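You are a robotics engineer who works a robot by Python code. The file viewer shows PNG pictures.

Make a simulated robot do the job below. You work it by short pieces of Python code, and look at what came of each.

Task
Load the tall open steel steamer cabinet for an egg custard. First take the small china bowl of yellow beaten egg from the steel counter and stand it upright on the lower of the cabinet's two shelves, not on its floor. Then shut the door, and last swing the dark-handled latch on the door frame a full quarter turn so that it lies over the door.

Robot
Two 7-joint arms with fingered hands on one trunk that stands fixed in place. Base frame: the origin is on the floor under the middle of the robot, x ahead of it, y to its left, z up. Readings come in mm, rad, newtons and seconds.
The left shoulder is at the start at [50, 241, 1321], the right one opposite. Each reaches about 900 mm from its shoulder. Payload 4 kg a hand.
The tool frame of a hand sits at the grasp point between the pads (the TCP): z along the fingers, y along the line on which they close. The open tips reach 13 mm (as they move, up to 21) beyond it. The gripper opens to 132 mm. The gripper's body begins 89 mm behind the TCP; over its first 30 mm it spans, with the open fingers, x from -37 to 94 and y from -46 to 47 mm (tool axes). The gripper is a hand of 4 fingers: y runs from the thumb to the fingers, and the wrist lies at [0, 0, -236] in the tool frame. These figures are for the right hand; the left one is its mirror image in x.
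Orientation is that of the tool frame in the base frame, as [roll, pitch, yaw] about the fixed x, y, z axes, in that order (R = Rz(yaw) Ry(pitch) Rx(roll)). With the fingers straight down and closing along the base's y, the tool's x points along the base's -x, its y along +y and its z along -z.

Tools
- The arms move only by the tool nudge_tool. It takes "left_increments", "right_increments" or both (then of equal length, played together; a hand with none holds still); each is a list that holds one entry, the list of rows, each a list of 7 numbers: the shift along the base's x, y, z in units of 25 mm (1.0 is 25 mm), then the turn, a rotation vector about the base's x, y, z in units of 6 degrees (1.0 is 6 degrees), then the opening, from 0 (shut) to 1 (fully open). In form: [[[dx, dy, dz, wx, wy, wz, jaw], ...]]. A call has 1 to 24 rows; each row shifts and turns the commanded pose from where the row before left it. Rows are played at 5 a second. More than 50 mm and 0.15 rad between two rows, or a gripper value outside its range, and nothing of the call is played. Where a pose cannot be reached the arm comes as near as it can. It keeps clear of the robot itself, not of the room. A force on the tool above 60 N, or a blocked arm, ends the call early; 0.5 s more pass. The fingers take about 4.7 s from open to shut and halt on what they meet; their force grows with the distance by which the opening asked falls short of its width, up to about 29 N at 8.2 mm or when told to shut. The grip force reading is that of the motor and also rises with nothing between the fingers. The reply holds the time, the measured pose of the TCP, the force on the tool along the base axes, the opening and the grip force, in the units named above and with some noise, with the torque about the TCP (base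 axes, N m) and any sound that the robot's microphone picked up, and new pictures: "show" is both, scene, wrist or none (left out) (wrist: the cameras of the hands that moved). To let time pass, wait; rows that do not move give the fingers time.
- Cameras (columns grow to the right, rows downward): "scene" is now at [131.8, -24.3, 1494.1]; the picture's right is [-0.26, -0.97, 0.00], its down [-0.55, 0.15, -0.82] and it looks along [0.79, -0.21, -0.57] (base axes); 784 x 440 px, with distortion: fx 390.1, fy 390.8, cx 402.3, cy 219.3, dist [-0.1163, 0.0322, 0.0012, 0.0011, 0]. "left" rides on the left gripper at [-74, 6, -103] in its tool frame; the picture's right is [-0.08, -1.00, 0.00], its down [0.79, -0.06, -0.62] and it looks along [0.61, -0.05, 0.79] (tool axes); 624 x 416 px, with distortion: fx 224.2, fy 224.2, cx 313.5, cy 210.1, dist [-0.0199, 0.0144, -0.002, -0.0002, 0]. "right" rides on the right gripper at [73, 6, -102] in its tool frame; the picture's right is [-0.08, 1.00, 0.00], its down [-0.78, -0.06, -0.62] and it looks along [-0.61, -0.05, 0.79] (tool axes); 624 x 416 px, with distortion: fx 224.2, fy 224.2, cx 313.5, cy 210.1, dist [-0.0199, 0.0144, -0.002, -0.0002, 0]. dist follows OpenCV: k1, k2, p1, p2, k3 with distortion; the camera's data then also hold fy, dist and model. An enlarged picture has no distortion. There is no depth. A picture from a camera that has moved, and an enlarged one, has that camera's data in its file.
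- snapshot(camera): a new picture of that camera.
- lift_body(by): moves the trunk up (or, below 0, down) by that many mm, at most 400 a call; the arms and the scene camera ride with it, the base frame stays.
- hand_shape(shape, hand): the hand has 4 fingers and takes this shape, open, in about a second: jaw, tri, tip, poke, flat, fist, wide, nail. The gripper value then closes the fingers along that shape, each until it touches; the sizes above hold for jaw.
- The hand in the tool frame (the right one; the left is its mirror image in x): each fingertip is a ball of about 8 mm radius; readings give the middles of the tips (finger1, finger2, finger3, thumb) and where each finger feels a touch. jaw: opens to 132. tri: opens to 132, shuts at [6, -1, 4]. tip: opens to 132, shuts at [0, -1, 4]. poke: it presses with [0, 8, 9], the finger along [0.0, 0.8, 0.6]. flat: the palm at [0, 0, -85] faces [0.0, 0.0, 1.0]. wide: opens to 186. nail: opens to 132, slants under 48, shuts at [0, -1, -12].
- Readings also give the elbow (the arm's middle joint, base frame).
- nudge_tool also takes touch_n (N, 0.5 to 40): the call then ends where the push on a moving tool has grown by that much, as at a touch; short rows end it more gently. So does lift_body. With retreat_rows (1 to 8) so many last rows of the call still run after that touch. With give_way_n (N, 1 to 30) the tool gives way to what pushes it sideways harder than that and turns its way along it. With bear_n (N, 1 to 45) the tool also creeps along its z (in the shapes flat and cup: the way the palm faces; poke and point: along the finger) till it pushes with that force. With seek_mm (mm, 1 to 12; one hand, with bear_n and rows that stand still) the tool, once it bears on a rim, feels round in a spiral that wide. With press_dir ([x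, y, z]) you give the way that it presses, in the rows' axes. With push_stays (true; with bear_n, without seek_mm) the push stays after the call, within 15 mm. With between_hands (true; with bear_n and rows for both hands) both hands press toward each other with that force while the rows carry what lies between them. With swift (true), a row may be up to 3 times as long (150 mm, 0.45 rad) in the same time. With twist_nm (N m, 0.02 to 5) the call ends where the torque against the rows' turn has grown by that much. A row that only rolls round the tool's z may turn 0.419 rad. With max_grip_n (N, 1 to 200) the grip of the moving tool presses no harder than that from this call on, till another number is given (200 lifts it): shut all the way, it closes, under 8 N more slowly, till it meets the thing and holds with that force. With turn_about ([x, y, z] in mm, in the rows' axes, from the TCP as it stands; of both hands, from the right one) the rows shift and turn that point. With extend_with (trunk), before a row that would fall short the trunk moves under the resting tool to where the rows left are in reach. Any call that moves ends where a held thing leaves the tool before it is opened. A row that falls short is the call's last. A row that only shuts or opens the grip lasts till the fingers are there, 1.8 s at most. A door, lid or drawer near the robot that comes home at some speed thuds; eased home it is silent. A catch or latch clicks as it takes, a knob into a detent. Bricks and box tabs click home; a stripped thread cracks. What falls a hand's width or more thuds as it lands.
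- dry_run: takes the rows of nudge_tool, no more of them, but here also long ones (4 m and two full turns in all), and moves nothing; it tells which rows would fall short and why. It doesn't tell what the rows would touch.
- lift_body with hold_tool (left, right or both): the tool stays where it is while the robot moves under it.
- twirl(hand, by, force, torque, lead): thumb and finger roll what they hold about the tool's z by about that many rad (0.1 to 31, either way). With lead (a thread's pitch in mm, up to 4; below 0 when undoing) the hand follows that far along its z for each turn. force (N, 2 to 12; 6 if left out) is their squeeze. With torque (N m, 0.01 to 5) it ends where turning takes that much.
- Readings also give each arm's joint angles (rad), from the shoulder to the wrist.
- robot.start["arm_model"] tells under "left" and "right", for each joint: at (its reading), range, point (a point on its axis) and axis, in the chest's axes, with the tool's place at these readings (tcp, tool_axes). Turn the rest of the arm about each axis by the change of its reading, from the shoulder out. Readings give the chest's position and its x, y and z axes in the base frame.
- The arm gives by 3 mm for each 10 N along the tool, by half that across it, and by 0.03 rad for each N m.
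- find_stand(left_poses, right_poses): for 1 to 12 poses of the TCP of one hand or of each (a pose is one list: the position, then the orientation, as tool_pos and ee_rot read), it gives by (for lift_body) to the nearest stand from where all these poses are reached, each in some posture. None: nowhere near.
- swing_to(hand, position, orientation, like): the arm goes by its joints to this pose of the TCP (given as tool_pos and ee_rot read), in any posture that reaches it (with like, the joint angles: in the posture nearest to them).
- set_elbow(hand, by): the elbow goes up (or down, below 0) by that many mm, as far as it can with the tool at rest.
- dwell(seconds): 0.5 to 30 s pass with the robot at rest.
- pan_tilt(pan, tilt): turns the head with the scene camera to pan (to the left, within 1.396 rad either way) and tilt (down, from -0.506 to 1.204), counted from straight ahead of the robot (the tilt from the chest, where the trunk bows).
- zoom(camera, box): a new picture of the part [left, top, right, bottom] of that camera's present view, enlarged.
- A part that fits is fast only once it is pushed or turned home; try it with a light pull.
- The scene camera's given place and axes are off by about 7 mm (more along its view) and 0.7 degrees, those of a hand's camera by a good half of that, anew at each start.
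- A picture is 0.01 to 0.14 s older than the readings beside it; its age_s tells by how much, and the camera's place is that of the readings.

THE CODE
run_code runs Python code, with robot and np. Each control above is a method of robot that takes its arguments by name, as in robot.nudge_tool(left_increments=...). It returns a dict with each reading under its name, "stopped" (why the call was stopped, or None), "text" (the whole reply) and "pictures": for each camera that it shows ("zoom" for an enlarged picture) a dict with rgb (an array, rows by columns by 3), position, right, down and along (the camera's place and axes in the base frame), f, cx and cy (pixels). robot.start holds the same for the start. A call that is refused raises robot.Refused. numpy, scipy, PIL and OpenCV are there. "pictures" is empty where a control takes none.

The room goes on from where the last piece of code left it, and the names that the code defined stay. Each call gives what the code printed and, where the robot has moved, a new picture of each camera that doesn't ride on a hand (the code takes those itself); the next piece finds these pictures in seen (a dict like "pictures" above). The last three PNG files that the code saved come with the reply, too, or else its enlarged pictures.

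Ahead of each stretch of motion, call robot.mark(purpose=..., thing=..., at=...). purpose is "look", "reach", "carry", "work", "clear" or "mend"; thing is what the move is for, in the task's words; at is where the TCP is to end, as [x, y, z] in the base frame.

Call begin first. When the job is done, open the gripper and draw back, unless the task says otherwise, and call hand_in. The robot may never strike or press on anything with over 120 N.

Request:
begin()

```text
The code runs in /workdir/runs/start0.
clock: 0.0
left_tool_pos: [316.4, 33.3, 1498.0]
left_ee_rot: [-3.14, 0.0, 3.141]
left_force: [0.5, -0.1, 0.6]
left_ft_torque: [0.03, 0.03, -0.02]
left_width: 131.9
left_grasp_force: 0.1
left_shape: jaw
left_fingertips: [[-23.7, 73.9, 5.0], [-0.2, 73.7, 4.9], [23.3, 74.5, 4.5], [-0.6, -75.5, 4.4]]
left_joint angles: [2.875, 0.225, 1.122, 1.456, -0.346, -1.758, 2.611]
left_elbow: [152.4, 289.4, 1647.5]
right_tool_pos: [360.3, -389.0, 1541.4]
right_ee_rot: [3.14, 0.002, 3.141]
right_force: [0.2, -0.7, -0.1]
right_ft_torque: [0.02, -0.02, 0.02]
right_width: 131.7
right_grasp_force: 0.1
right_shape: jaw
right_fingertips: [[22.5, 73.8, 5.4], [0.1, 73.5, 4.1], [-22.7, 74.1, 5.6], [0.2, -75.3, 4.1]]
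right_joint angles: [2.96, -0.171, -0.806, 1.25, 0.262, -1.874, -2.279]
right_elbow: [130.4, -203.0, 1654.1]
trunk travel left (down, up): [-332.0, 19.0]
chest position: [29.4, -0.8, 1321.1]
chest axes: [[1.0, 0.0, -0.0004], [0.0, 1.0, 0.0], [0.0004, 0.0, 1.0]]
head pan, tilt: [-0.26, 0.609]
at 0 s; pictures: scene
```

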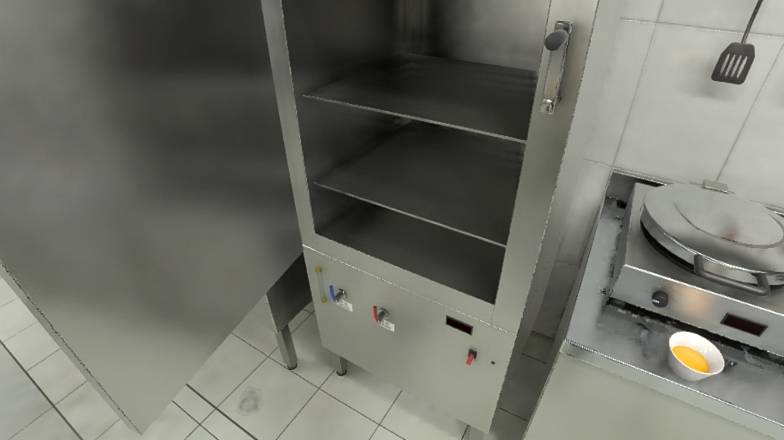

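```python
import numpy as np, json
from PIL import Image
s=robot.start
print(s.keys())
print(s['arm_model'])
p=s['pictures']['scene']
print({k:v for k,v in p.items() if k!='rgb'})
P={}
P['s0']=p
for c in ['left','right']:
    r=robot.snapshot(camera=c)
    P[c+'0']=r['pictures'][c]
    Image.fromarray(r['pictures'][c]['rgb']).save(c+'0.png')
    print({k:v for k,v in P[c+'0'].items() if k!='rgb'})
Image.fromarray(p['rgb']).resize((1568,880),Image.LANCZOS).save('s0.png')
```

```text
dict_keys(['stopped', 'text', 'clock', 'left_tool_pos', 'left_ee_rot', 'left_force', 'left_ft_torque', 'left_width', 'left_grasp_force', 'left_shape', 'left_fingertips', 'left_joint angles', 'left_elbow', 'right_tool_pos', 'right_ee_rot', 'right_force', 'right_ft_torque', 'right_width', 'right_grasp_force', 'right_shape', 'right_fingertips', 'right_joint angles', 'right_elbow', 'trunk travel left (down, up)', 'chest position', 'chest axes', 'head pan, tilt', 'pictures', 'arm_model'])
{'left': {'at': [2.87403, 0.22497, 1.12225, 1.45508, -0.34488, -1.75824, 2.61031], 'range': [[-1.15192, 2.96706], [-0.40143, 2.56563], [-2.56563, 2.56563], [0.03491, 2.51327], [-2.86234, 2.86234], [-2.00713, 2.00713], [-3.00197, 3.00197]], 'point': [[20.0, 170.2, 0.0], [20.0, 241.2, 0.0], [46.5, 264.1, 96.8], [122.8, 291.0, 325.1], [179.4, 215.0, 372.2], [286.7, 32.6, 412.5], [286.7, 32.6, 357.5]], 'axis': [[0.0, -1.0, 0.0], [-0.9644, 0.0, 0.2644], [-0.2577, -0.2231, -0.9401], [0.8435, 0.4227, -0.3315], [-0.4979, 0.8467, -0.1873], [-0.8619, -0.507, -0.0005], [-0.001, 0.0005, 1.0]], 'slides': [False, False, False, False, False, False, False], 'tcp': [286.9, 32.5, 176.2], 'tool_axes': [[-1.0, -0.0004, -0.001], [-0.0004, 1.0, -0.0005], [0.001, -0.0005, -1.0]]}, 'right': {'at': [2.96008, -0.17034, -0.80617, 1.24948,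 0.26162, -1.87518, -2.27957], 'range': [[-1.15192, 2.96706], [-0.40143, 2.56563], [-2.56563, 2.56563], [0.03491, 2.51327], [-2.86234, 2.86234], [-2.00713, 2.00713], [-3.00197, 3.00197]], 'point': [[20.0, -170.2, 0.0], [20.0, -241.2, 0.0], [38.3, -223.8, 99.8], [102.5, -204.7, 332.5], [174.2, -255.9, 391.1], [330.0, -389.7, 456.1], [330.1, -389.8, 401.1]], 'axis': [[0.0, -1.0, 0.0], [0.9836, 0.0, -0.1806], [0.178, 0.1696, 0.9693], [0.6886, 0.6822, -0.2458], [0.7232, -0.6212, 0.3017], [-0.6514, -0.7587, -0.0008], [0.0021, -0.0008, -1.0]], 'slides': [False, False, False, False, False, False, False], 'tcp': [330.5, -389.9, 219.8], 'tool_axes': [[-1.0, 0.0006, -0.0021], [0.0006, 1.0, -0.0008], [0.0021, -0.0008, -1.0]]}}
{'position': array([ 131.8,  -24.3, 1494.1]), 'right': array([-0.2565, -0.9665,  0.    ]), 'down': array([-0.5536,  0.1469, -0.8198]), 'along': array([ 0.7923, -0.2103, -0.5727]), 'f': 390.1, 'cx': 402.3, 'cy': 219.3, 'fy': 390.8, 'dist': array([-0.1163,  0.0322,  0.0012,  0.0011,  0.    ]), 'model': 'radial', 'age_s': 0.026}
{'position': array([ 391.6,   37. , 1600. ]), 'right': array([ 0.0775, -0.997 ,  0.0013]), 'down': array([-0.7858, -0.0603,  0.6155]), 'along': array([-0.6136, -0.0487, -0.7882]), 'f': 224.2, 'cx': 313.5, 'cy': 210.1, 'fy': 224.2, 'dist': array([-0.0199,  0.0144, -0.002 , -0.0002,  0.    ]), 'model': 'radial', 'age_s': 0.024}
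{'position': array([ 287.3, -384.1, 1643.5]), 'right': array([ 7.70e-02,  9.97e-01, -6.00e-04]), 'down': array([ 0.7835, -0.0601,  0.6186]), 'along': array([ 0.6166, -0.048 , -0.7857]), 'f': 224.2, 'cx': 313.5, 'cy': 210.1, 'fy': 224.2, 'dist': array([-0.0199,  0.0144, -0.002 , -0.0002,  0.    ]), 'model': 'radial', 'age_s': 0.032}
at 0 s; pictures: left0.png, right0.png, s0.png
```

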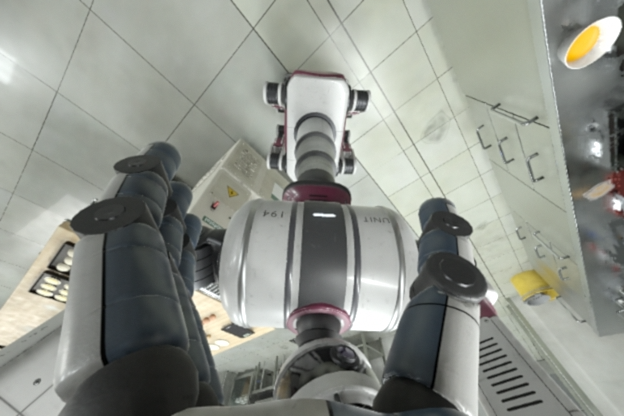

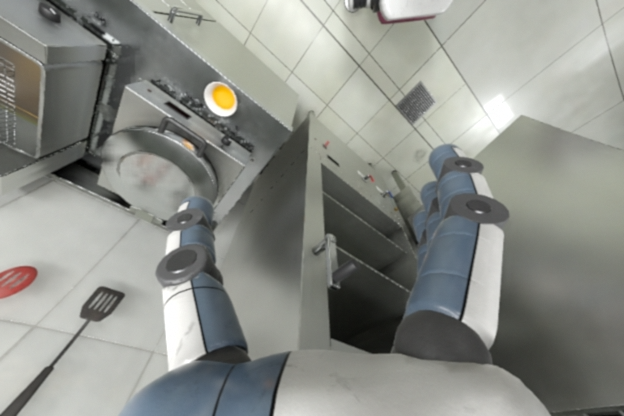

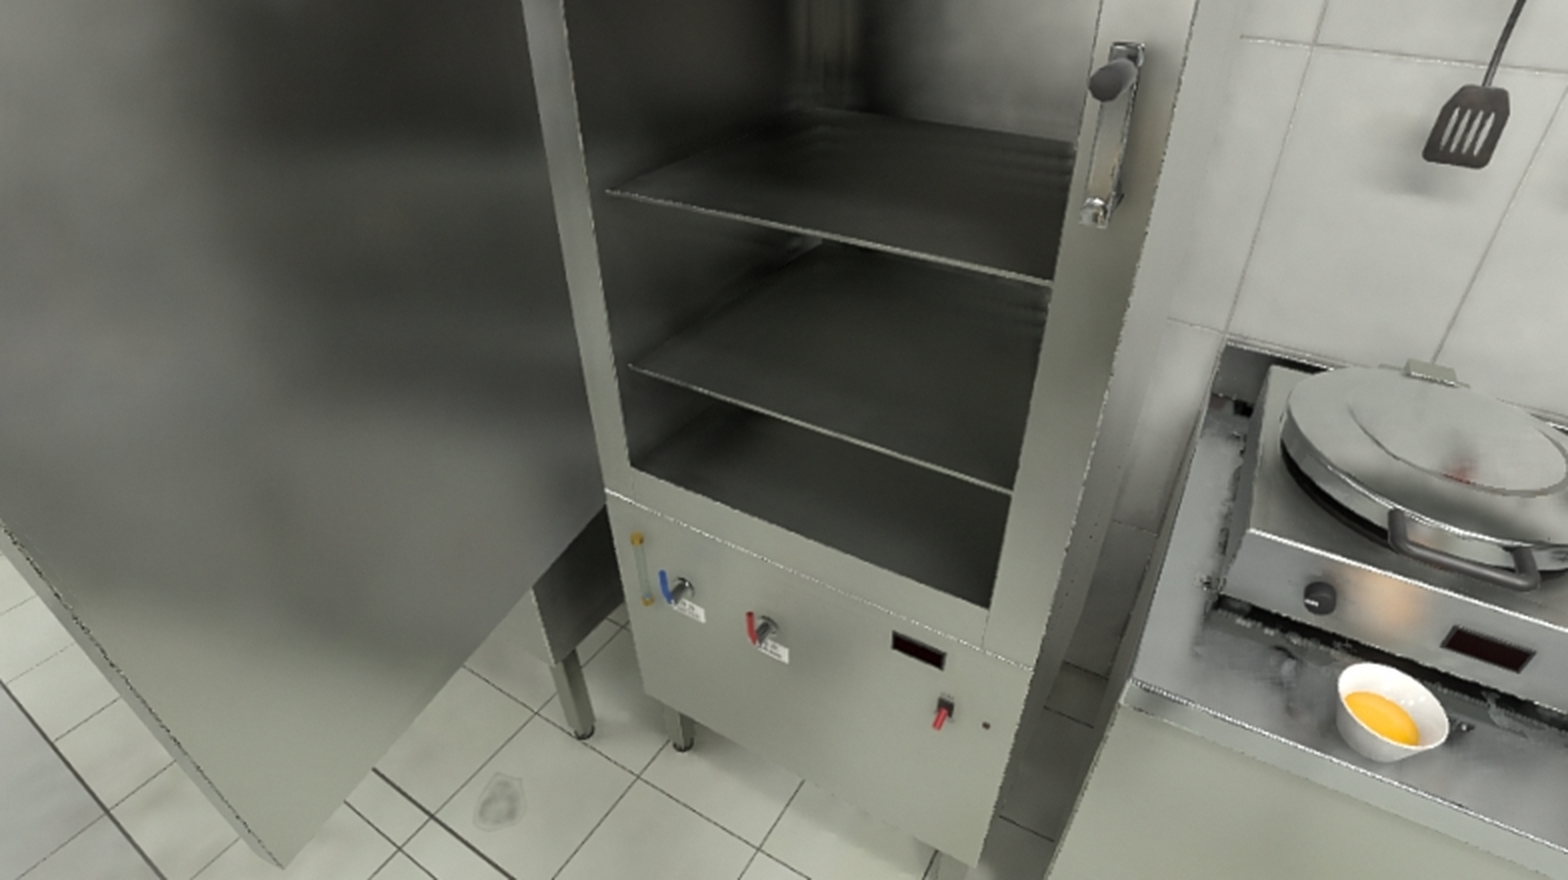

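```python
import cv2
from scipy.spatial.transform import Rotation as Rot
from scipy.optimize import least_squares
np.set_printoptions(precision=3,suppress=True,linewidth=160)
def Kof(p): return np.array([[p['f'],0,p['cx']],[0,p.get('fy',p['f']),p['cy']],[0,0,1]],float)
def Dof(p):
    d=p.get('dist',None)
    return np.zeros(5) if d is None else np.array(d,float)
def Rof(p): return np.array([p['right'],p['down'],p['along']],float)
def ray(p,uv):
    n=cv2.undistortPointsIter(np.array([[uv]],float),Kof(p),Dof(p),None,None,(cv2.TERM_CRITERIA_COUNT|cv2.TERM_CRITERIA_EPS,100,1e-9))[0,0]
    d=Rof(p).T@np.array([n[0],n[1],1.]); return np.array(p['position'],float),d/np.linalg.norm(d)
def proj(p,X):
    X=np.atleast_2d(np.array(X,float)); Xc=(X-p['position'])@Rof(p).T
    return cv2.projectPoints(Xc,np.zeros(3),np.zeros(3),Kof(p),Dof(p))[0][:,0]
def tri(obs):
    A=np.zeros((3,3));b=np.zeros(3);rs=[]
    for p,uv in obs:
        o,d=ray(p,uv);M=np.eye(3)-np.outer(d,d);A+=M;b+=M@o;rs.append((o,M))
    X=np.linalg.solve(A,b);return X,[round(float(np.linalg.norm(M@(X-o))),1) for o,M in rs]
def onplane(p,uv,n,X0):
    o,d=ray(p,uv);n=np.array(n,float);return o+d*((np.array(X0)-o)@n)/(d@n)
def onz(p,uv,z): return onplane(p,uv,[0,0,1],[0,0,z])
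def zoom(cam,box,name):
    r=robot.zoom(camera=cam,box=box);p=r['pictures']['zoom'];P[name]=p;Image.fromarray(p['rgb']).save(name+'.png');print(name,p['rgb'].shape,{k:v for k,v in p.items() if k!='rgb'});return p
zoom('scene',[640,310,760,400],'zb_s');zoom('right',[180,65,270,130],'zb_r');zoom('left',[534,5,624,80],'zb_l')
```

```text
zb_s (443, 784, 3) {'position': array([ 131.8,  -24.3, 1494.1]), 'right': array([-0.257, -0.967,  0.   ]), 'down': array([-0.554,  0.147, -0.82 ]), 'along': array([ 0.792, -0.21 , -0.573]), 'f': 1671.8, 'cx': -984.1, 'cy': -405.5, 'age_s': 0.026}
zb_r (414, 624, 3) {'position': array([ 287.3, -384.1, 1643.5]), 'right': array([ 0.077,  0.997, -0.001]), 'down': array([ 0.783, -0.06 ,  0.619]), 'along': array([ 0.617, -0.048, -0.786]), 'f': 1421.2, 'cx': 875.0, 'cy': 921.5, 'age_s': 0.032}
zb_l (414, 624, 3) {'position': array([ 391.6,   37. , 1600. ]), 'right': array([ 0.077, -0.997,  0.001]), 'down': array([-0.786, -0.06 ,  0.616]), 'along': array([-0.614, -0.049, -0.788]), 'f': 1224.5, 'cx': -1110.2, 'cy': 1101.6, 'age_s': 0.024}
at 0 s; pictures: zb_s.png, zb_r.png, zb_l.png
```

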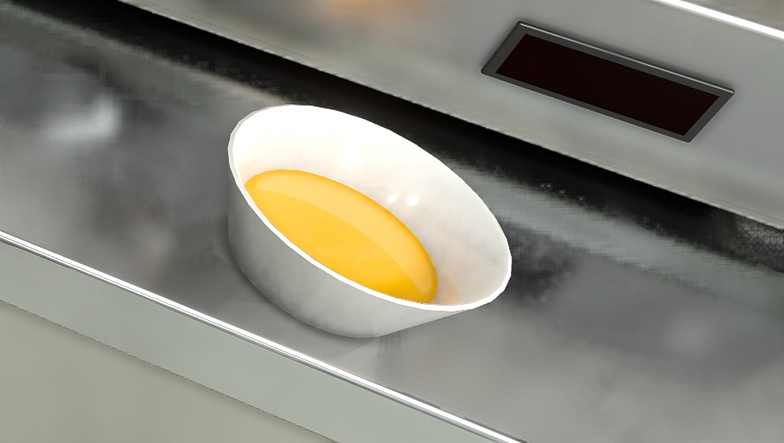

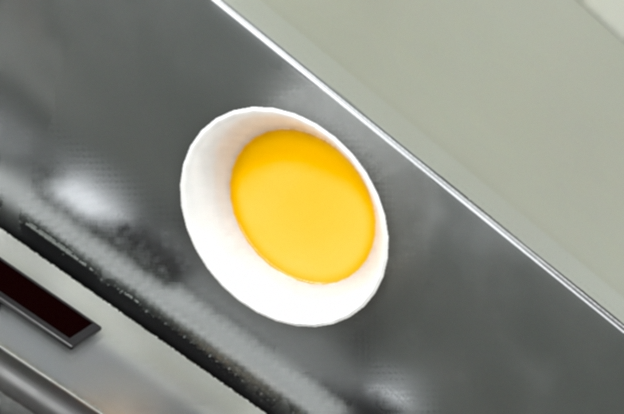

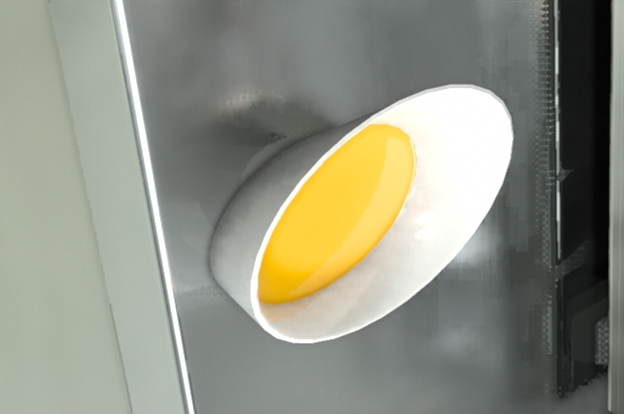

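```python
rim={'zb_s':[(228,150),(240,122),(290,104),(340,114),(400,139),(460,180),(500,226),(512,262),(495,298),(450,311),(400,303),(340,278),(280,236),(240,188)],
'zb_r':[(180,190),(195,138),(255,106),(310,122),(360,167),(389,240),(372,298),(315,326),(260,314),(205,262)],
'zb_l':[(251,295),(265,238),(310,173),(370,118),(420,92),(468,84),(503,103),(514,142),(498,200),(450,265),(380,319),(305,343),(266,329)]}
def circfit(obs,x0):
    def f(x):
        r=[]
        for k,pts in obs.items():
            for uv in pts:
                X=onz(P[k],uv,x[2]); r.append(np.hypot(X[0]-x[0],X[1]-x[1])-x[3])
        return r
    s=least_squares(f,x0);return s.x,np.std(s.fun)
print(tri([(P['zb_s'],(370,208)),(P['zb_r'],(285,216)),(P['zb_l'],(382,213))]))
print(circfit(rim,[350,-700,900,60]))
for k in rim:
    for z in [880,900,920]:
        X=np.array([onz(P[k],uv,z) for uv in rim[k]])
        s=least_squares(lambda x:np.hypot(X[:,0]-x[0],X[:,1]-x[1])-x[2],[*X.mean(0)[:2],60]);print(k,z,s.x,np.std(s.fun))
zoom('scene',[500,10,620,125],'zl_s');zoom('right',[290,220,380,300],'zl_r');zoom('right',[280,90,480,360],'zc_r')
```

```text
(array([ 419.534, -699.12 ,  858.902]), [12.9, 9.6, 3.6])
(array([ 418.733, -697.912,  862.319,   51.43 ]), np.float64(6.472693594749566))
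zb_s 880 [ 402.623 -685.205   49.299] 0.6112930953993235
zb_s 900 [ 393.803 -663.68    47.694] 0.5913845106281457
zb_s 920 [ 384.983 -642.156   46.088] 0.5714759258569575
zb_r 880 [ 426.577 -686.699   49.449] 0.49619692646743246
zb_r 900 [ 422.929 -678.772   48.154] 0.48319897161563147
zb_r 920 [ 419.28  -670.845   46.859] 0.4702010167638316
zb_l 880 [ 418.529 -676.435   50.288] 0.40761092281025013
zb_l 900 [ 417.781 -656.617   48.891] 0.39628839717663644
zb_l 920 [ 417.033 -636.799   47.494] 0.3849658715430056
zl_s (443, 784, 3) {'position': array([ 131.8,  -24.3, 1494.1]), 'right': array([-0.257, -0.967,  0.   ]), 'down': array([-0.554,  0.147, -0.82 ]), 'along': array([ 0.792, -0.21 , -0.573]), 'f': 1350.1, 'cx': -181.4, 'cy': 773.9, 'age_s': 0.026}
zl_r (414, 624, 3) {'position': array([ 287.3, -384.1, 1643.5]), 'right': array([ 0.077,  0.997, -0.001]), 'down': array([ 0.783, -0.06 ,  0.619]), 'along': array([ 0.617, -0.048, -0.786]), 'f': 1151.6, 'cx': 200.6, 'cy': -51.0, 'age_s': 0.032}
zc_r (414, 624, 3) {'position': array([ 287.3, -384.1, 1643.5]), 'right': array([ 0.077,  0.997, -0.001]), 'down': array([ 0.783, -0.06 ,  0.619]), 'along': array([ 0.617, -0.048, -0.786]), 'f': 341.3, 'cx': 209.8, 'cy': 183.0, 'age_s': 0.032}
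at 0 s; pictures: zl_s.png, zl_r.png, zc_r.png
```

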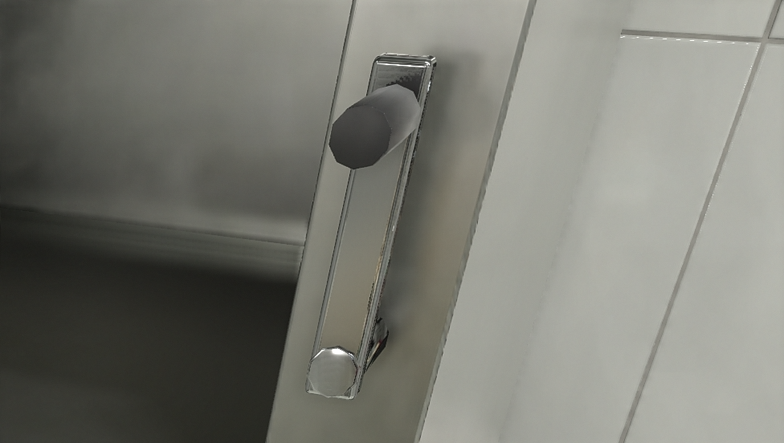

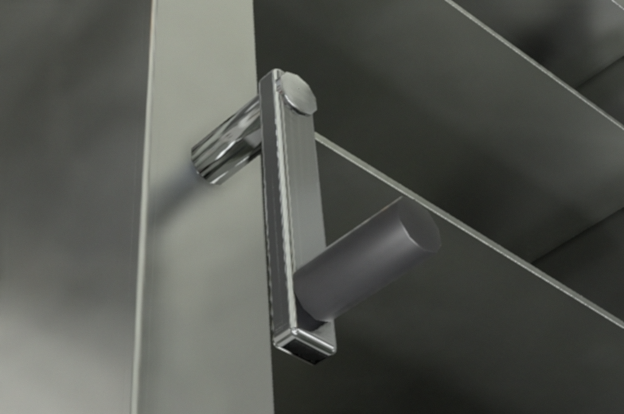

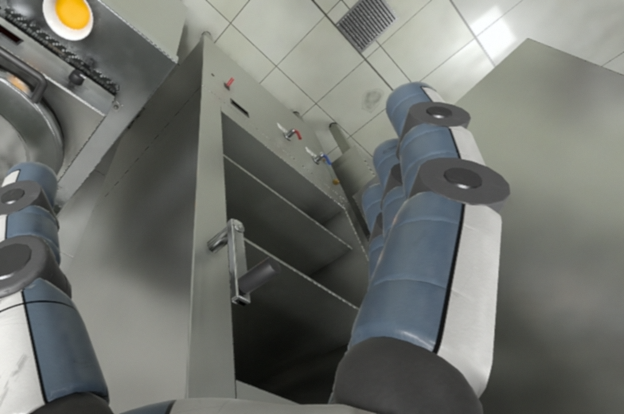

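```python
print('peg end',tri([(P['zl_s'],(359,137)),(P['zl_r'],(421,225))]))
print('pivot cap',tri([(P['zl_s'],(331,372)),(P['zl_r'],(299,93))]))
zoom('scene',[290,220,560,440],'zp_s');zoom('right',[295,100,415,210],'zp_r');zoom('right',[100,60,300,200],'zg_r')
```

```text
peg end (array([ 584.653, -338.898, 1408.31 ]), [3.4, 3.4])
pivot cap (array([ 619.803, -372.532, 1311.406]), [4.5, 4.5])
zp_s (443, 784, 3) {'position': array([ 131.8,  -24.3, 1494.1]), 'right': array([-0.257, -0.967,  0.   ]), 'down': array([-0.554,  0.147, -0.82 ]), 'along': array([ 0.792, -0.21 , -0.573]), 'f': 748.4, 'cx': 345.7, 'cy': -1.4, 'age_s': 0.026}
zp_r (414, 624, 3) {'position': array([ 287.3, -384.1, 1643.5]), 'right': array([ 0.077,  0.997, -0.001]), 'down': array([ 0.783, -0.06 ,  0.619]), 'along': array([ 0.617, -0.048, -0.786]), 'f': 841.0, 'cx': 155.4, 'cy': 413.8, 'age_s': 0.032}
zg_r (414, 624, 3) {'position': array([ 287.3, -384.1, 1643.5]), 'right': array([ 0.077,  0.997, -0.001]), 'down': array([ 0.783, -0.06 ,  0.619]), 'along': array([ 0.617, -0.048, -0.786]), 'f': 660.1, 'cx': 647.8, 'cy': 442.5, 'age_s': 0.032}
at 0 s; pictures: zp_s.png, zp_r.png, zg_r.png
```

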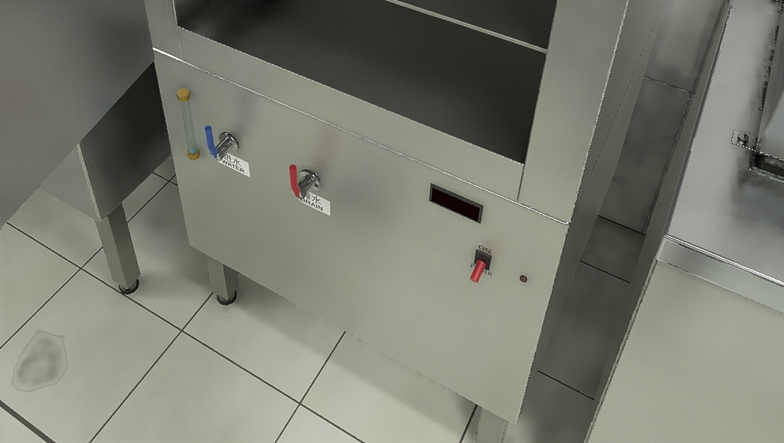

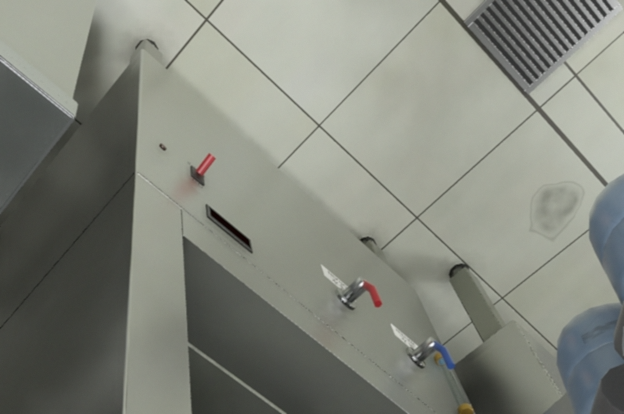

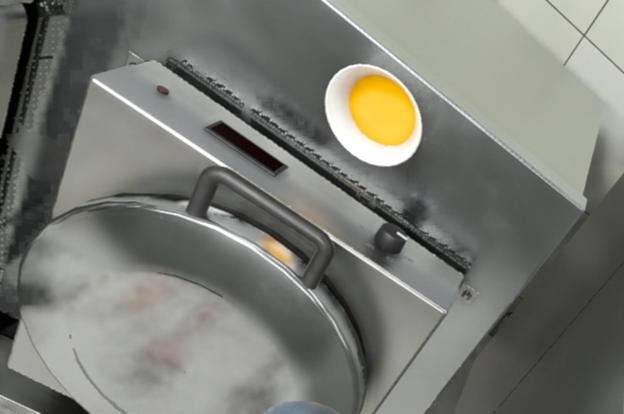

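```python
zoom('scene',[550,160,784,380],'zg_s');zoom('scene',[270,40,560,260],'zs_s');zoom('scene',[0,220,330,440],'zd_s')
```

```text
zg_s (443, 784, 3) {'position': array([ 131.8,  -24.3, 1494.1]), 'right': array([-0.257, -0.967,  0.   ]), 'down': array([-0.554,  0.147, -0.82 ]), 'along': array([ 0.792, -0.21 , -0.573]), 'f': 714.1, 'cx': -50.3, 'cy': 120.1, 'age_s': 0.026}
zs_s (443, 784, 3) {'position': array([ 131.8,  -24.3, 1494.1]), 'right': array([-0.257, -0.967,  0.   ]), 'down': array([-0.554,  0.147, -0.82 ]), 'along': array([ 0.792, -0.21 , -0.573]), 'f': 757.6, 'cx': 366.0, 'cy': 363.1, 'age_s': 0.026}
zd_s (443, 784, 3) {'position': array([ 131.8,  -24.3, 1494.1]), 'right': array([-0.257, -0.967,  0.   ]), 'down': array([-0.554,  0.147, -0.82 ]), 'along': array([ 0.792, -0.21 , -0.573]), 'f': 704.9, 'cx': 823.3, 'cy': -0.3, 'age_s': 0.026}
at 0 s; pictures: zg_s.png, zs_s.png, zd_s.png
```

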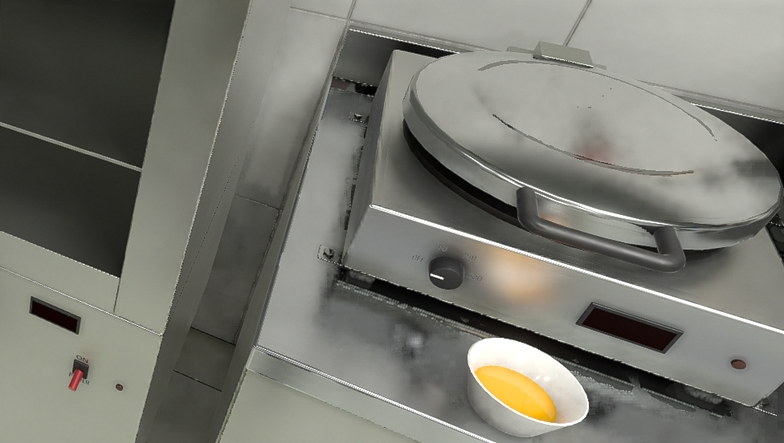

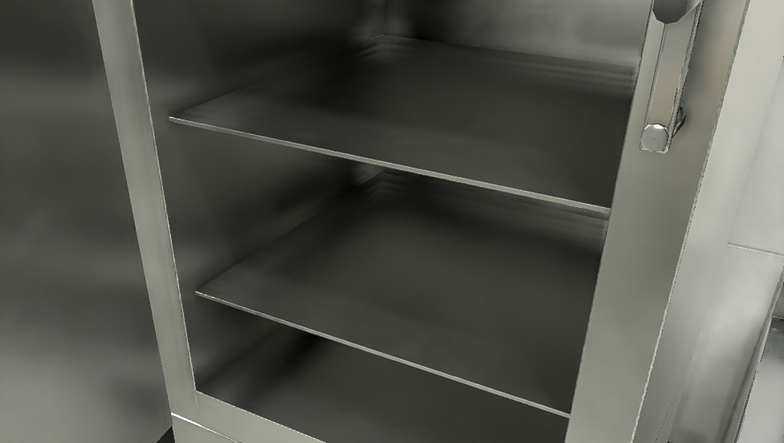

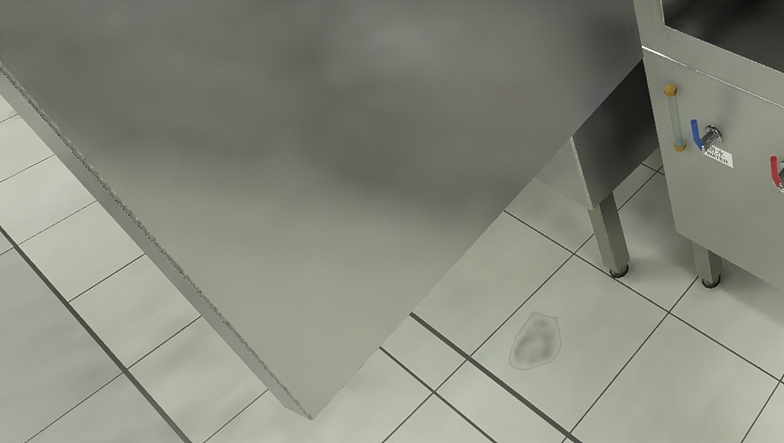

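```python
zoom('right',[305,170,425,310],'zs_r');zoom('right',[340,0,624,190],'zd_r');zoom('left',[150,0,560,200],'zf_l')
```

```text
zs_r (414, 624, 3) {'position': array([ 287.3, -384.1, 1643.5]), 'right': array([ 0.077,  0.997, -0.001]), 'down': array([ 0.783, -0.06 ,  0.619]), 'along': array([ 0.617, -0.048, -0.786]), 'f': 657.7, 'cx': 159.5, 'cy': 117.8, 'age_s': 0.032}
zd_r (414, 624, 3) {'position': array([ 287.3, -384.1, 1643.5]), 'right': array([ 0.077,  0.997, -0.001]), 'down': array([ 0.783, -0.06 ,  0.619]), 'along': array([ 0.617, -0.048, -0.786]), 'f': 485.4, 'cx': -48.7, 'cy': 455.0, 'age_s': 0.032}
zf_l (414, 624, 3) {'position': array([ 391.6,   37. , 1600. ]), 'right': array([ 0.077, -0.997,  0.001]), 'down': array([-0.786, -0.06 ,  0.616]), 'along': array([-0.614, -0.049, -0.788]), 'f': 339.8, 'cx': 249.2, 'cy': 320.3, 'age_s': 0.024}
at 0 s; pictures: zs_r.png, zd_r.png, zf_l.png
```

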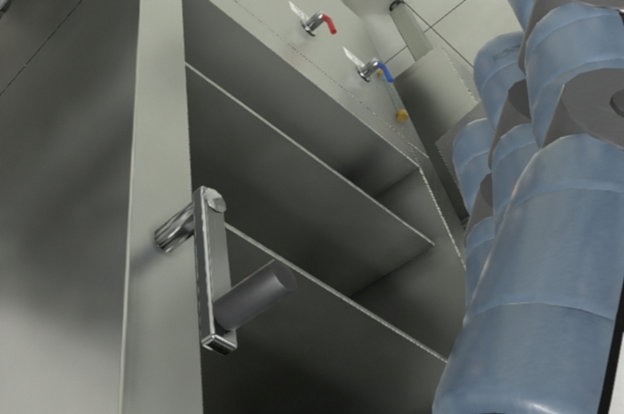

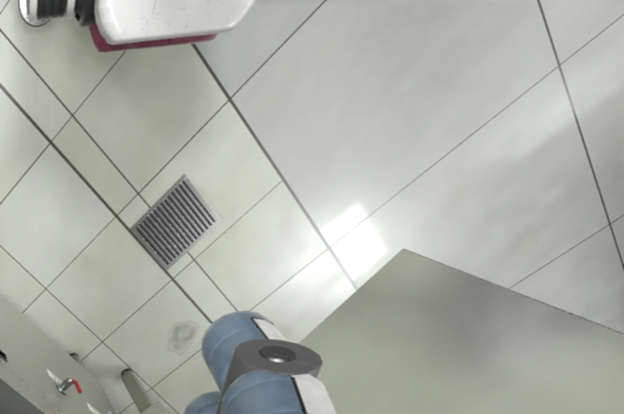

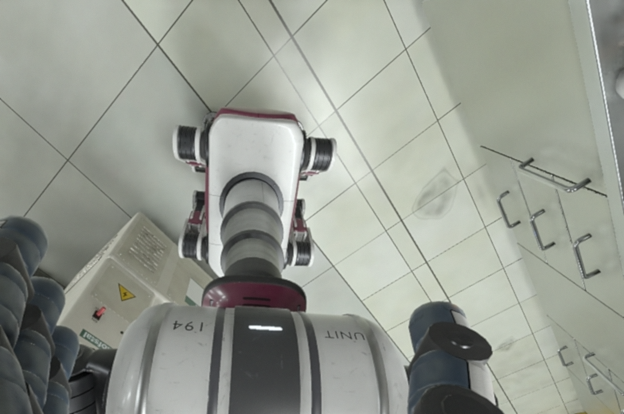

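```python
for k,pts in {'zd_r':[(230,99),(73,115),(51,141),(329,247),(282,181),(559,66)],'zf_l':[(158,44),(274,55),(293,36),(69,160),(407,48)]}.items():
    for uv in pts: print(k,uv,onz(P[k],uv,0))
robot.mark(purpose='look',thing='door',at=[316,33,1498])
r=robot.pan_tilt(pan=0.85,tilt=0.42)
P['s1']=r['pictures']['scene'];print({k:v for k,v in P['s1'].items() if k!='rgb'})
Image.fromarray(P['s1']['rgb']).resize((1568,880),Image.LANCZOS).save('s1.png')
```

```text
zd_r (230, 99) [401.547 369.581   0.   ]
zd_r (73, 115) [404.717 -55.082   0.   ]
zd_r (51, 141) [ 461.321 -112.962    0.   ]
zd_r (329, 247) [820.064 793.974  -0.   ]
zd_r (282, 181) [615.606 578.833   0.   ]
zd_r (559, 66) [ 396.384 1216.034    0.   ]
zf_l (158, 44) [397.252 369.554   0.   ]
zf_l (274, 55) [398.628 -56.813   0.   ]
zf_l (293, 36) [ 457.717 -118.655    0.   ]
zf_l (69, 160) [-29.432 790.808   0.   ]
zf_l (407, 48) [ 456.675 -541.845    0.   ]
{'position': array([ 106.1,   74.9, 1512.6]), 'right': array([ 0.75 , -0.661,  0.   ]), 'down': array([-0.27 , -0.306, -0.913]), 'along': array([ 0.604,  0.685, -0.408]), 'f': 390.1, 'cx': 402.3, 'cy': 219.3, 'fy': 390.8, 'dist': array([-0.116,  0.032,  0.001,  0.001,  0.   ]), 'model': 'radial', 'age_s': 0.031}
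at 2 s; pictures: scene, s1.png
```

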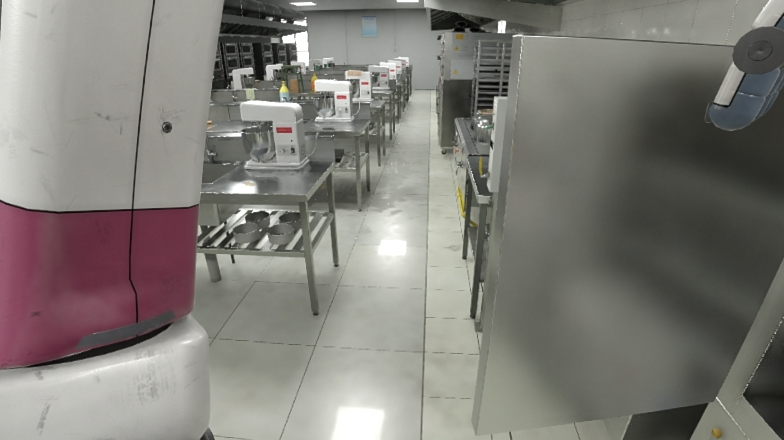

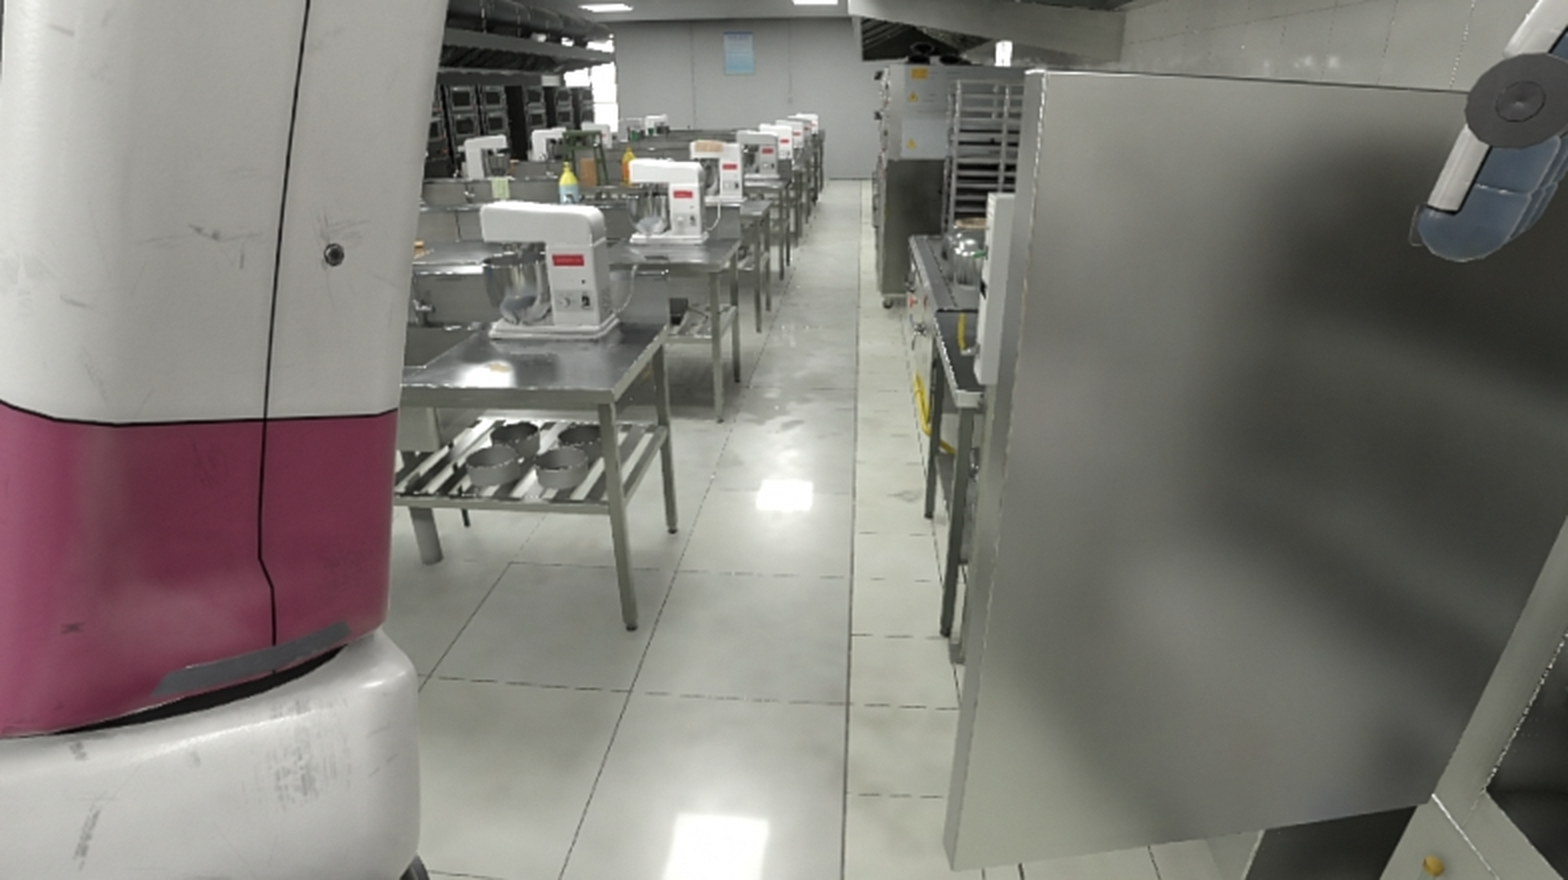

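```python
zoom('scene',[440,20,560,210],'zh_s');zoom('scene',[440,330,784,440],'zh2_s');zoom('scene',[470,85,530,200],'zh3_s')
```

```text
zh_s (443, 784, 3) {'position': array([ 106.1,   74.9, 1512.6]), 'right': array([ 0.75 , -0.661,  0.   ]), 'down': array([-0.27 , -0.306, -0.913]), 'along': array([ 0.604,  0.685, -0.408]), 'f': 865.9, 'cx': 166.5, 'cy': 464.0, 'age_s': 0.031}
zh2_s (443, 784, 3) {'position': array([ 106.1,   74.9, 1512.6]), 'right': array([ 0.75 , -0.661,  0.   ]), 'down': array([-0.27 , -0.306, -0.913]), 'along': array([ 0.604,  0.685, -0.408]), 'f': 794.4, 'cx': -77.5, 'cy': -81.5, 'age_s': 0.031}
zh3_s (443, 784, 3) {'position': array([ 106.1,   74.9, 1512.6]), 'right': array([ 0.75 , -0.661,  0.   ]), 'down': array([-0.27 , -0.306, -0.913]), 'along': array([ 0.604,  0.685, -0.408]), 'f': 1460.8, 'cx': 19.5, 'cy': 515.7, 'age_s': 0.031}
at 2 s; pictures: zh_s.png, zh2_s.png, zh3_s.png
```

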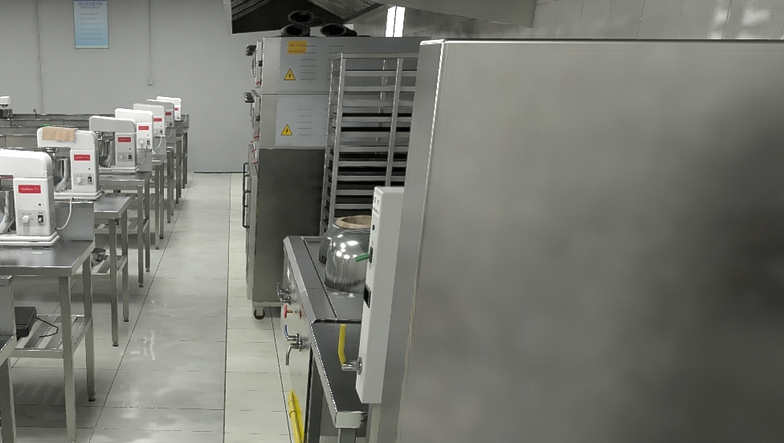

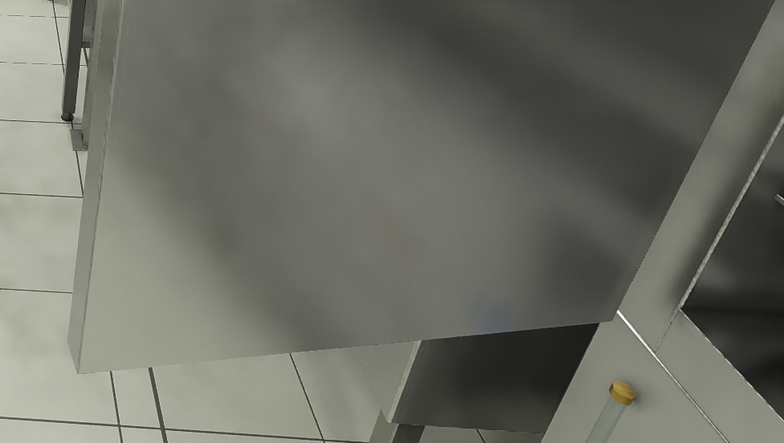

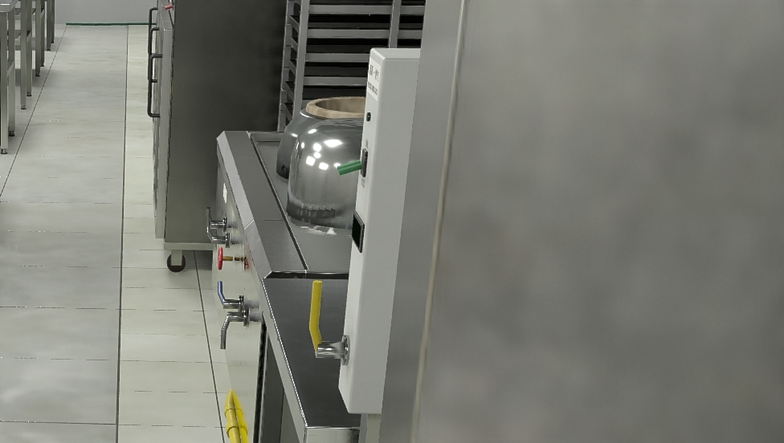

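```python
def camof(k): return {'s':0,'r':1,'l':2}[k.split('_')[-1][0]] if '_' in k else {'s':0,'r':1,'l':2}[k[0]]
COR=np.zeros((3,6))
def cp(k,cor=None):
    p=dict(P[k]);c=(COR if cor is None else cor)[camof(k)]
    R=Rof(p);U,_,V=np.linalg.svd(R);R=U@V
    p['position']=np.array(p['position'])+R.T@c[3:]
    R2=Rot.from_rotvec(c[:3]).as_matrix()@R
    p['right'],p['down'],p['along']=R2;return p
OBS={
'peg':[('zl_s',(359,137)),('zl_r',(421,225))],
'cap':[('zl_s',(331,372)),('zl_r',(299,93))],
'lamp':[('zp_s',(523.5,278.5)),('zp_r',(162.5,147))],
'open_lr':[('zp_s',(523.5,164)),('zp_r',(184,236))],
'seam_r':[('zp_s',(569,224)),('zp_r',(137,173))],
'redv':[('zp_s',(292.5,166)),('zp_r',(379,305))],
'bluev':[('zp_s',(208,127)),('zp_r',(451,366))],
'f1':[('zp_s',(181,330)),('zp_r',(417,217))],
'f2':[('zp_s',(300,403)),('zp_r',(319,125))],
'f3':[('zp_s',(81,267)),('zp_r',(502,298)),('zh2_s',(325,440))],
'f4':[('zd_s',(470,357)),('zh2_s',(163,429))],
'door_lo':[('zd_s',(311,419)),('zd_r',(404,249)),('zh2_s',(78,373))],
'glamp':[('zg_s',(738.5,364)),('zg_r',(162.5,90.5))],
'gcorner':[('zg_s',(371,205)),('zg_r',(446,312))],
'ccorner':[('zg_s',(254,346)),('zg_r',(584,210))],
'shelf_l':[('zs_s',(196,292)),('zs_r',(434,245)),('zh2_s',(777,196))],
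'open_ll':[('zs_s',(196,390)),('zs_r',(419,166)),('zh2_s',(681,308))],
'seam_l':[('zs_s',(171,413)),('zh2_s',(617,311))],
'f5':[('zd_r',(230,99)),('zf_l',(158,44))],
'f6':[('zd_r',(73,115)),('zf_l',(274,55))],
'f7':[('zd_r',(51,141)),('zf_l',(293,36))],
'f8':[('zd_r',(329,247)),('zd_s',(126,371))],
}
for n,o in OBS.items(): print(n,tri([(P[k],uv) for k,uv in o]))
for n in ['f4','f8']:
    print([onz(P[k],uv,0) for k,uv in OBS[n]])
```

```text
peg (array([ 584.653, -338.898, 1408.31 ]), [3.4, 3.4])
cap (array([ 619.803, -372.532, 1311.406]), [4.5, 4.5])
lamp (array([ 667.945, -409.294,  608.956]), [8.2, 8.2])
open_lr (array([ 689.1  , -389.094,  815.401]), [8.1, 8.1])
seam_r (array([ 642.903, -437.032,  745.324]), [9.1, 9.1])
redv (array([ 875.361, -138.485,  683.168]), [6.0, 6.0])
bluev (array([981.952, -30.336, 684.97 ]), [4.5, 4.5])
f1 (array([1057.798,   81.074,   66.075]), [4.6, 4.6])
f2 (array([ 856.621, -123.095,   59.631]), [6.3, 6.3])
f3 (array([1264.461,  285.782,   64.884]), [6.6, 2.9, 3.9])
f4 (array([1190.354,  551.087, -133.455]), [3.5, 3.5])
door_lo (array([587.94 , 382.553, 755.863]), [4.1, 1.0, 3.1])
glamp (array([ 372.698, -899.816,  882.334]), [12.4, 12.4])
gcorner (array([ 615.544, -650.421,  943.033]), [9.9, 9.9])
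ccorner (array([ 552.525, -488.753,  819.488]), [8.8, 8.8])
shelf_l (array([1092.609,  -27.094,  968.861]), [5.5, 4.0, 2.6])
open_ll (array([1070.922,   -6.145,  816.812]), [5.6, 2.7, 3.1])
seam_l (array([1138.204,   34.67 ,  726.162]), [0.4, 0.4])
f5 (array([399.236, 368.055,   4.578]), [2.1, 2.1])
f6 (array([401.218, -56.8  ,  11.951]), [2.7, 2.7])
f7 (array([ 457.778, -116.617,   23.63 ]), [1.1, 1.1])
f8 (array([503.26 , 251.08 , 966.704]), [124.6, 124.6])
[array([1099.781,  502.705,    0.   ]), array([1106.25 ,  513.567,    0.   ])]
[array([820.064, 793.974,  -0.   ]), array([1253.92 , 1200.043,    0.   ])]
at 2 s; pictures: none, as the robot has not moved
```

```python
OBS.pop('f8',None)
EQZ=[('open_lr','open_ll'),('seam_r','seam_l')]
VERT=[('zh_s',(443,42),(398,440)),('zl_s',(354,0),(267,440)),('zs_s',(132,0),(196,390)),('zs_r',(181,0),(203,413)),('zs_r',(140,0),(119,413))]
RIMS={'bowl':dict(rim)}
def BA(verbose=True):
    global COR
    names=list(OBS);X0=np.array([tri([(cp(k),uv) for k,uv in OBS[n]])[0] for n in names])
    sig=np.array([[.012/1.5]*3+[5,5,8],[.007/1.5]*3+[3,3,4],[.007/1.5]*3+[3,3,4]])
    def f(x):
        cor=x[:18].reshape(3,6);bw=x[18:22];X=dict(zip(names,x[22:].reshape(-1,3)));r=list((cor/sig).ravel())
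        C={}
        def g(k):
            if k not in C:C[k]=cp(k,cor)
            return C[k]
        for n in names:
            for k,uv in OBS[n]: r+=list((proj(g(k),X[n])[0]-uv)/max(1.0,P[k]['f']*0.0015))
            if n[0]=='f' and n[1:].isdigit(): r.append(X[n][2]/2)
        for a,b in EQZ:r.append((X[a][2]-X[b][2])/1.5)
        for k,a,b in VERT:
            n=np.cross(ray(g(k),a)[1],ray(g(k),b)[1]);r.append(n[2]/np.linalg.norm(n)/0.004)
        for k,pts in RIMS['bowl'].items():
            for uv in pts:
                Y=onz(g(k),uv,bw[2]);r.append((np.hypot(Y[0]-bw[0],Y[1]-bw[1])-bw[3])/2)
        return np.array(r)
    s=least_squares(f,np.r_[COR.ravel(),[418,-697,862,51],X0.ravel()],x_scale=np.r_[sig.ravel(),np.ones(4+X0.size)*5],loss='soft_l1',f_scale=2)
    COR=s.x[:18].reshape(3,6);X=dict(zip(names,s.x[22:].reshape(-1,3)))
    sd=np.sqrt(np.diag(np.linalg.inv(s.jac.T@s.jac)))
    print('cost',s.cost,len(s.fun));print(np.c_[np.degrees(COR[:,:3]),COR[:,3:]]);print('bowl',s.x[18:22],sd[18:22])
    if verbose:
      for i,n in enumerate(names):print(n,X[n],sd[22+3*i:25+3*i].round(1),[np.round(proj(cp(k),X[n])[0]-uv,1).tolist() for k,uv in OBS[n]])
    return X,s.x[18:22]
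X,bw=BA()
```

```text
cost 15.546010551065343 161
[[ 0.219  0.561  0.26  -7.168 -0.311  2.764]
 [-0.062  0.133 -0.178 -0.664 -2.199 -9.208]
 [ 0.078 -0.046  0.282  0.169 -1.491 -0.132]]
bowl [ 423.151 -701.025  850.845   51.642] [3.03  4.091 4.38  0.438]
peg [ 599.202 -335.333 1400.394] [3.3 2.7 3. ] [[-0.0, -0.0], [-0.0, -0.0]]
cap [ 635.069 -370.734 1300.165] [3.4 2.9 3.3] [[0.7, 0.9], [0.5, 0.7]]
lamp [ 679.92  -407.991  580.063] [4.1 3.4 6.9] [[-0.0, -0.0], [-0.0, -0.1]]
open_lr [ 703.287 -387.588  790.406] [3.6 3.1 4.6] [[-0.5, -0.2], [-0.5, -0.4]]
seam_r [ 653.666 -436.342  721.96 ] [3.8 3.4 5.9] [[-0.3, -0.8], [-0.2, -0.9]]
redv [ 896.053 -127.896  652.056] [5.3 3.4 6.6] [[-0.2, -0.2], [-0.2, -0.2]]
bluev [1008.612  -15.035  650.96 ] [6.3 3.8 6.9] [[0.1, 0.2], [0.1, 0.2]]
f1 [1090.719  103.098   -0.064] [3.9 4.4 2. ] [[0.4, 0.2], [0.4, 0.3]]
f2 [ 878.447 -111.266    0.063] [3.5 3.7 2. ] [[-0.0, 0.2], [-0.1, 0.2]]
f3 [1304.083  314.376    0.097] [4.3 5.  2. ] [[0.4, 0.0], [-0.0, 0.2], [-0.4, -0.1]]
f4 [1091.92   523.944   -0.095] [3.8 4.6 2. ] [[-0.7, 0.1], [0.8, 0.3]]
door_lo [589.161 399.136 741.964] [3.4 3.6 5.2] [[0.1, -0.3], [-0.1, -0.4], [-0.3, -0.1]]
glamp [ 376.828 -909.526  867.37 ] [3.6 5.7 5.1] [[0.1, 0.1], [0.1, 0.1]]
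gcorner [ 629.583 -659.122  920.325] [3.9 4.3 4.9] [[-0.1, -0.1], [-0.1, -0.1]]
ccorner [ 560.65  -489.551  799.215] [3.3 3.4 5.3] [[-0.1, -0.1], [-0.1, -0.1]]
shelf_l [1123.522  -12.236  946.02 ] [5.8 3.8 4.4] [[-1.2, -0.0], [-0.4, -0.3], [0.4, -0.0]]
open_ll [1098.966    9.098  790.247] [5.3 3.8 4.5] [[-0.8, -0.1], [0.5, 0.9], [0.2, 1.1]]
seam_l [1135.404   50.776  722.142] [7.6 4.  6.1] [[2.0, 1.2], [-0.3, -1.3]]
f5 [395.442 372.276  -0.031] [3.  3.6 2. ] [[0.1, -0.2], [0.2, -0.3]]
f6 [397.564 -53.812  -0.058] [3.1 3.4 2. ] [[0.1, 0.1], [0.2, 0.1]]
f7 [ 455.279 -113.234    0.049] [3.3 3.6 2. ] [[-0.3, 0.6], [-0.5, 0.6]]
at 2 s; pictures: none, as the robot has not moved
```

```python
TH=np.radians(-44.9)
RW=Rot.from_euler('z',TH).as_matrix()  # columns: a (into cabinet), b (left), z
def W(X): return np.array(X,float)@RW
def B(w): return np.array(w,float)@RW.T
def ona(k,uv,a): return W(onplane(cp(k),uv,RW[:,0],B([a,0,0])))
def wz(k,uv,z): return W(onz(cp(k),uv,z))
def wt(*o):
    x,r=tri([(cp(k),uv) for k,uv in o]);return W(x),r
for n in X: print(n,W(X[n]))
print('upper shelf',ona('zs_s',(170,118),803),ona('zs_s',(609,210),803),ona('zs_r',(228,225),803),ona('zs_r',(445,360),803))
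print('lower shelf',ona('zs_s',(196,292),803),ona('zs_s',(570,414),803),ona('zs_r',(188,64),803),ona('zs_r',(434,245),803))
print('door hinge lo',wz('zh2_s',(614,320),742),'outer',wz('zh2_s',(68,341),742),wz('zd_s',(282,404),742),'bottom edge',wz('zd_s',(642,59),742))
print('door top',ona('zh_s',(443,41),134))
print('griddle handle',wt(('zg_s',(530,224)),('zg_r',(325,243))),wt(('zg_s',(676,263)),('zg_r',(212,174))))
print('knob',wt(('zg_s',(445,276)),('zg_r',(394,233))))
print('latch top',wt(('zl_s',(434,58)),('zl_r',(296,333))),wt(('zl_s',(375,58)),('zl_r',(335,351))))
print('latch bot',wt(('zl_s',(353,398)),('zl_r',(276,69))))
print('peg base',wt(('zl_s',(393,112)),('zl_r',(315,294))))
print('post base',ona('zl_r',(206,166),771))
egg={'zb_r':[(231,190),(245,148),(285,129),(330,143),(365,185),(375,230),(355,273),(320,283),(275,267),(243,232)],'zb_s':[(247,180),(280,169),(330,179),(380,204),(420,243),(437,280)],'zb_l':[(378,124),(405,133),(415,160),(400,212),(360,262),(310,295),(275,304)]}
def circfit(obs,x0):
    def f(x):
        return [np.hypot(*(onz(cp(k),uv,x[2])[:2]-x[:2]))-x[3] for k,pts in obs.items() for uv in pts]
    s=least_squares(f,x0);return s.x,np.std(s.fun)
print('egg',circfit(egg,[420,-700,830,40]));print('bowl',W(bw[:3]),bw)
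```

```text
peg [ 661.14   185.43  1400.394]
cap [ 711.535  185.671 1300.165]
lamp [769.603 190.94  580.063]
open_lr [771.754 221.886 790.406]
seam_r [771.019 152.325 721.96 ]
redv [724.988 541.904 652.056]
bluev [725.053 701.3   650.96 ]
f1 [699.826 842.936  -0.064]
f2 [700.778 541.257   0.063]
f3 [ 701.825 1143.201    0.097]
f4 [ 403.614 1141.886   -0.095]
door_lo [135.587 698.596 741.964]
glamp [ 908.931 -378.261  867.37 ]
gcorner [911.214 -22.477 920.325]
ccorner [742.691  48.978 799.215]
shelf_l [804.472 784.395 946.02 ]
open_ll [772.019 782.173 790.247]
seam_l [768.41  837.416 722.142]
f5 [ 17.328 542.829  -0.031]
f6 [319.594 242.512  -0.058]
f7 [402.421 241.16    0.049]
upper shelf [ 803.     780.326 1197.867] [ 803.     227.383 1197.532] [ 803.     298.344 1193.7  ] [ 803.     668.318 1196.567]
lower shelf [803.    780.623 947.793] [803.    226.361 949.745] [803.    255.511 941.652] [803.    781.511 949.2  ]
door hinge lo [736.825 805.37  742.   ] outer [129.063 735.215 742.   ] [128.328 738.627 742.   ] bottom edge [726.764 799.324 742.   ]
door top [ 134.     696.088 1528.82 ]
griddle handle (array([ 894.462, -162.315,  968.682]), [1.9, 1.9]) (array([ 895.954, -278.177,  972.88 ]), [0.3, 0.3])
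knob (array([ 890.344, -117.966,  869.6  ]), [1.1, 1.1])
latch top (array([ 712.904,  174.219, 1420.653]), [0.1, 0.1]) (array([ 714.528,  195.148, 1418.695]), [0.5, 0.5])
latch bot (array([ 714.05 ,  175.126, 1290.24 ]), [0.1, 0.1])
peg base (array([ 711.468,  184.068, 1401.553]), [0.2, 0.2])
post base [ 771.     183.806 1301.931]
egg (array([ 423.111, -700.231,  822.571,   37.24 ]), np.float64(0.3792056383934275))
bowl [ 794.568 -197.874  850.845] [ 423.151 -701.025  850.845   51.642]
at 2 s; pictures: none, as the robot has not moved
```

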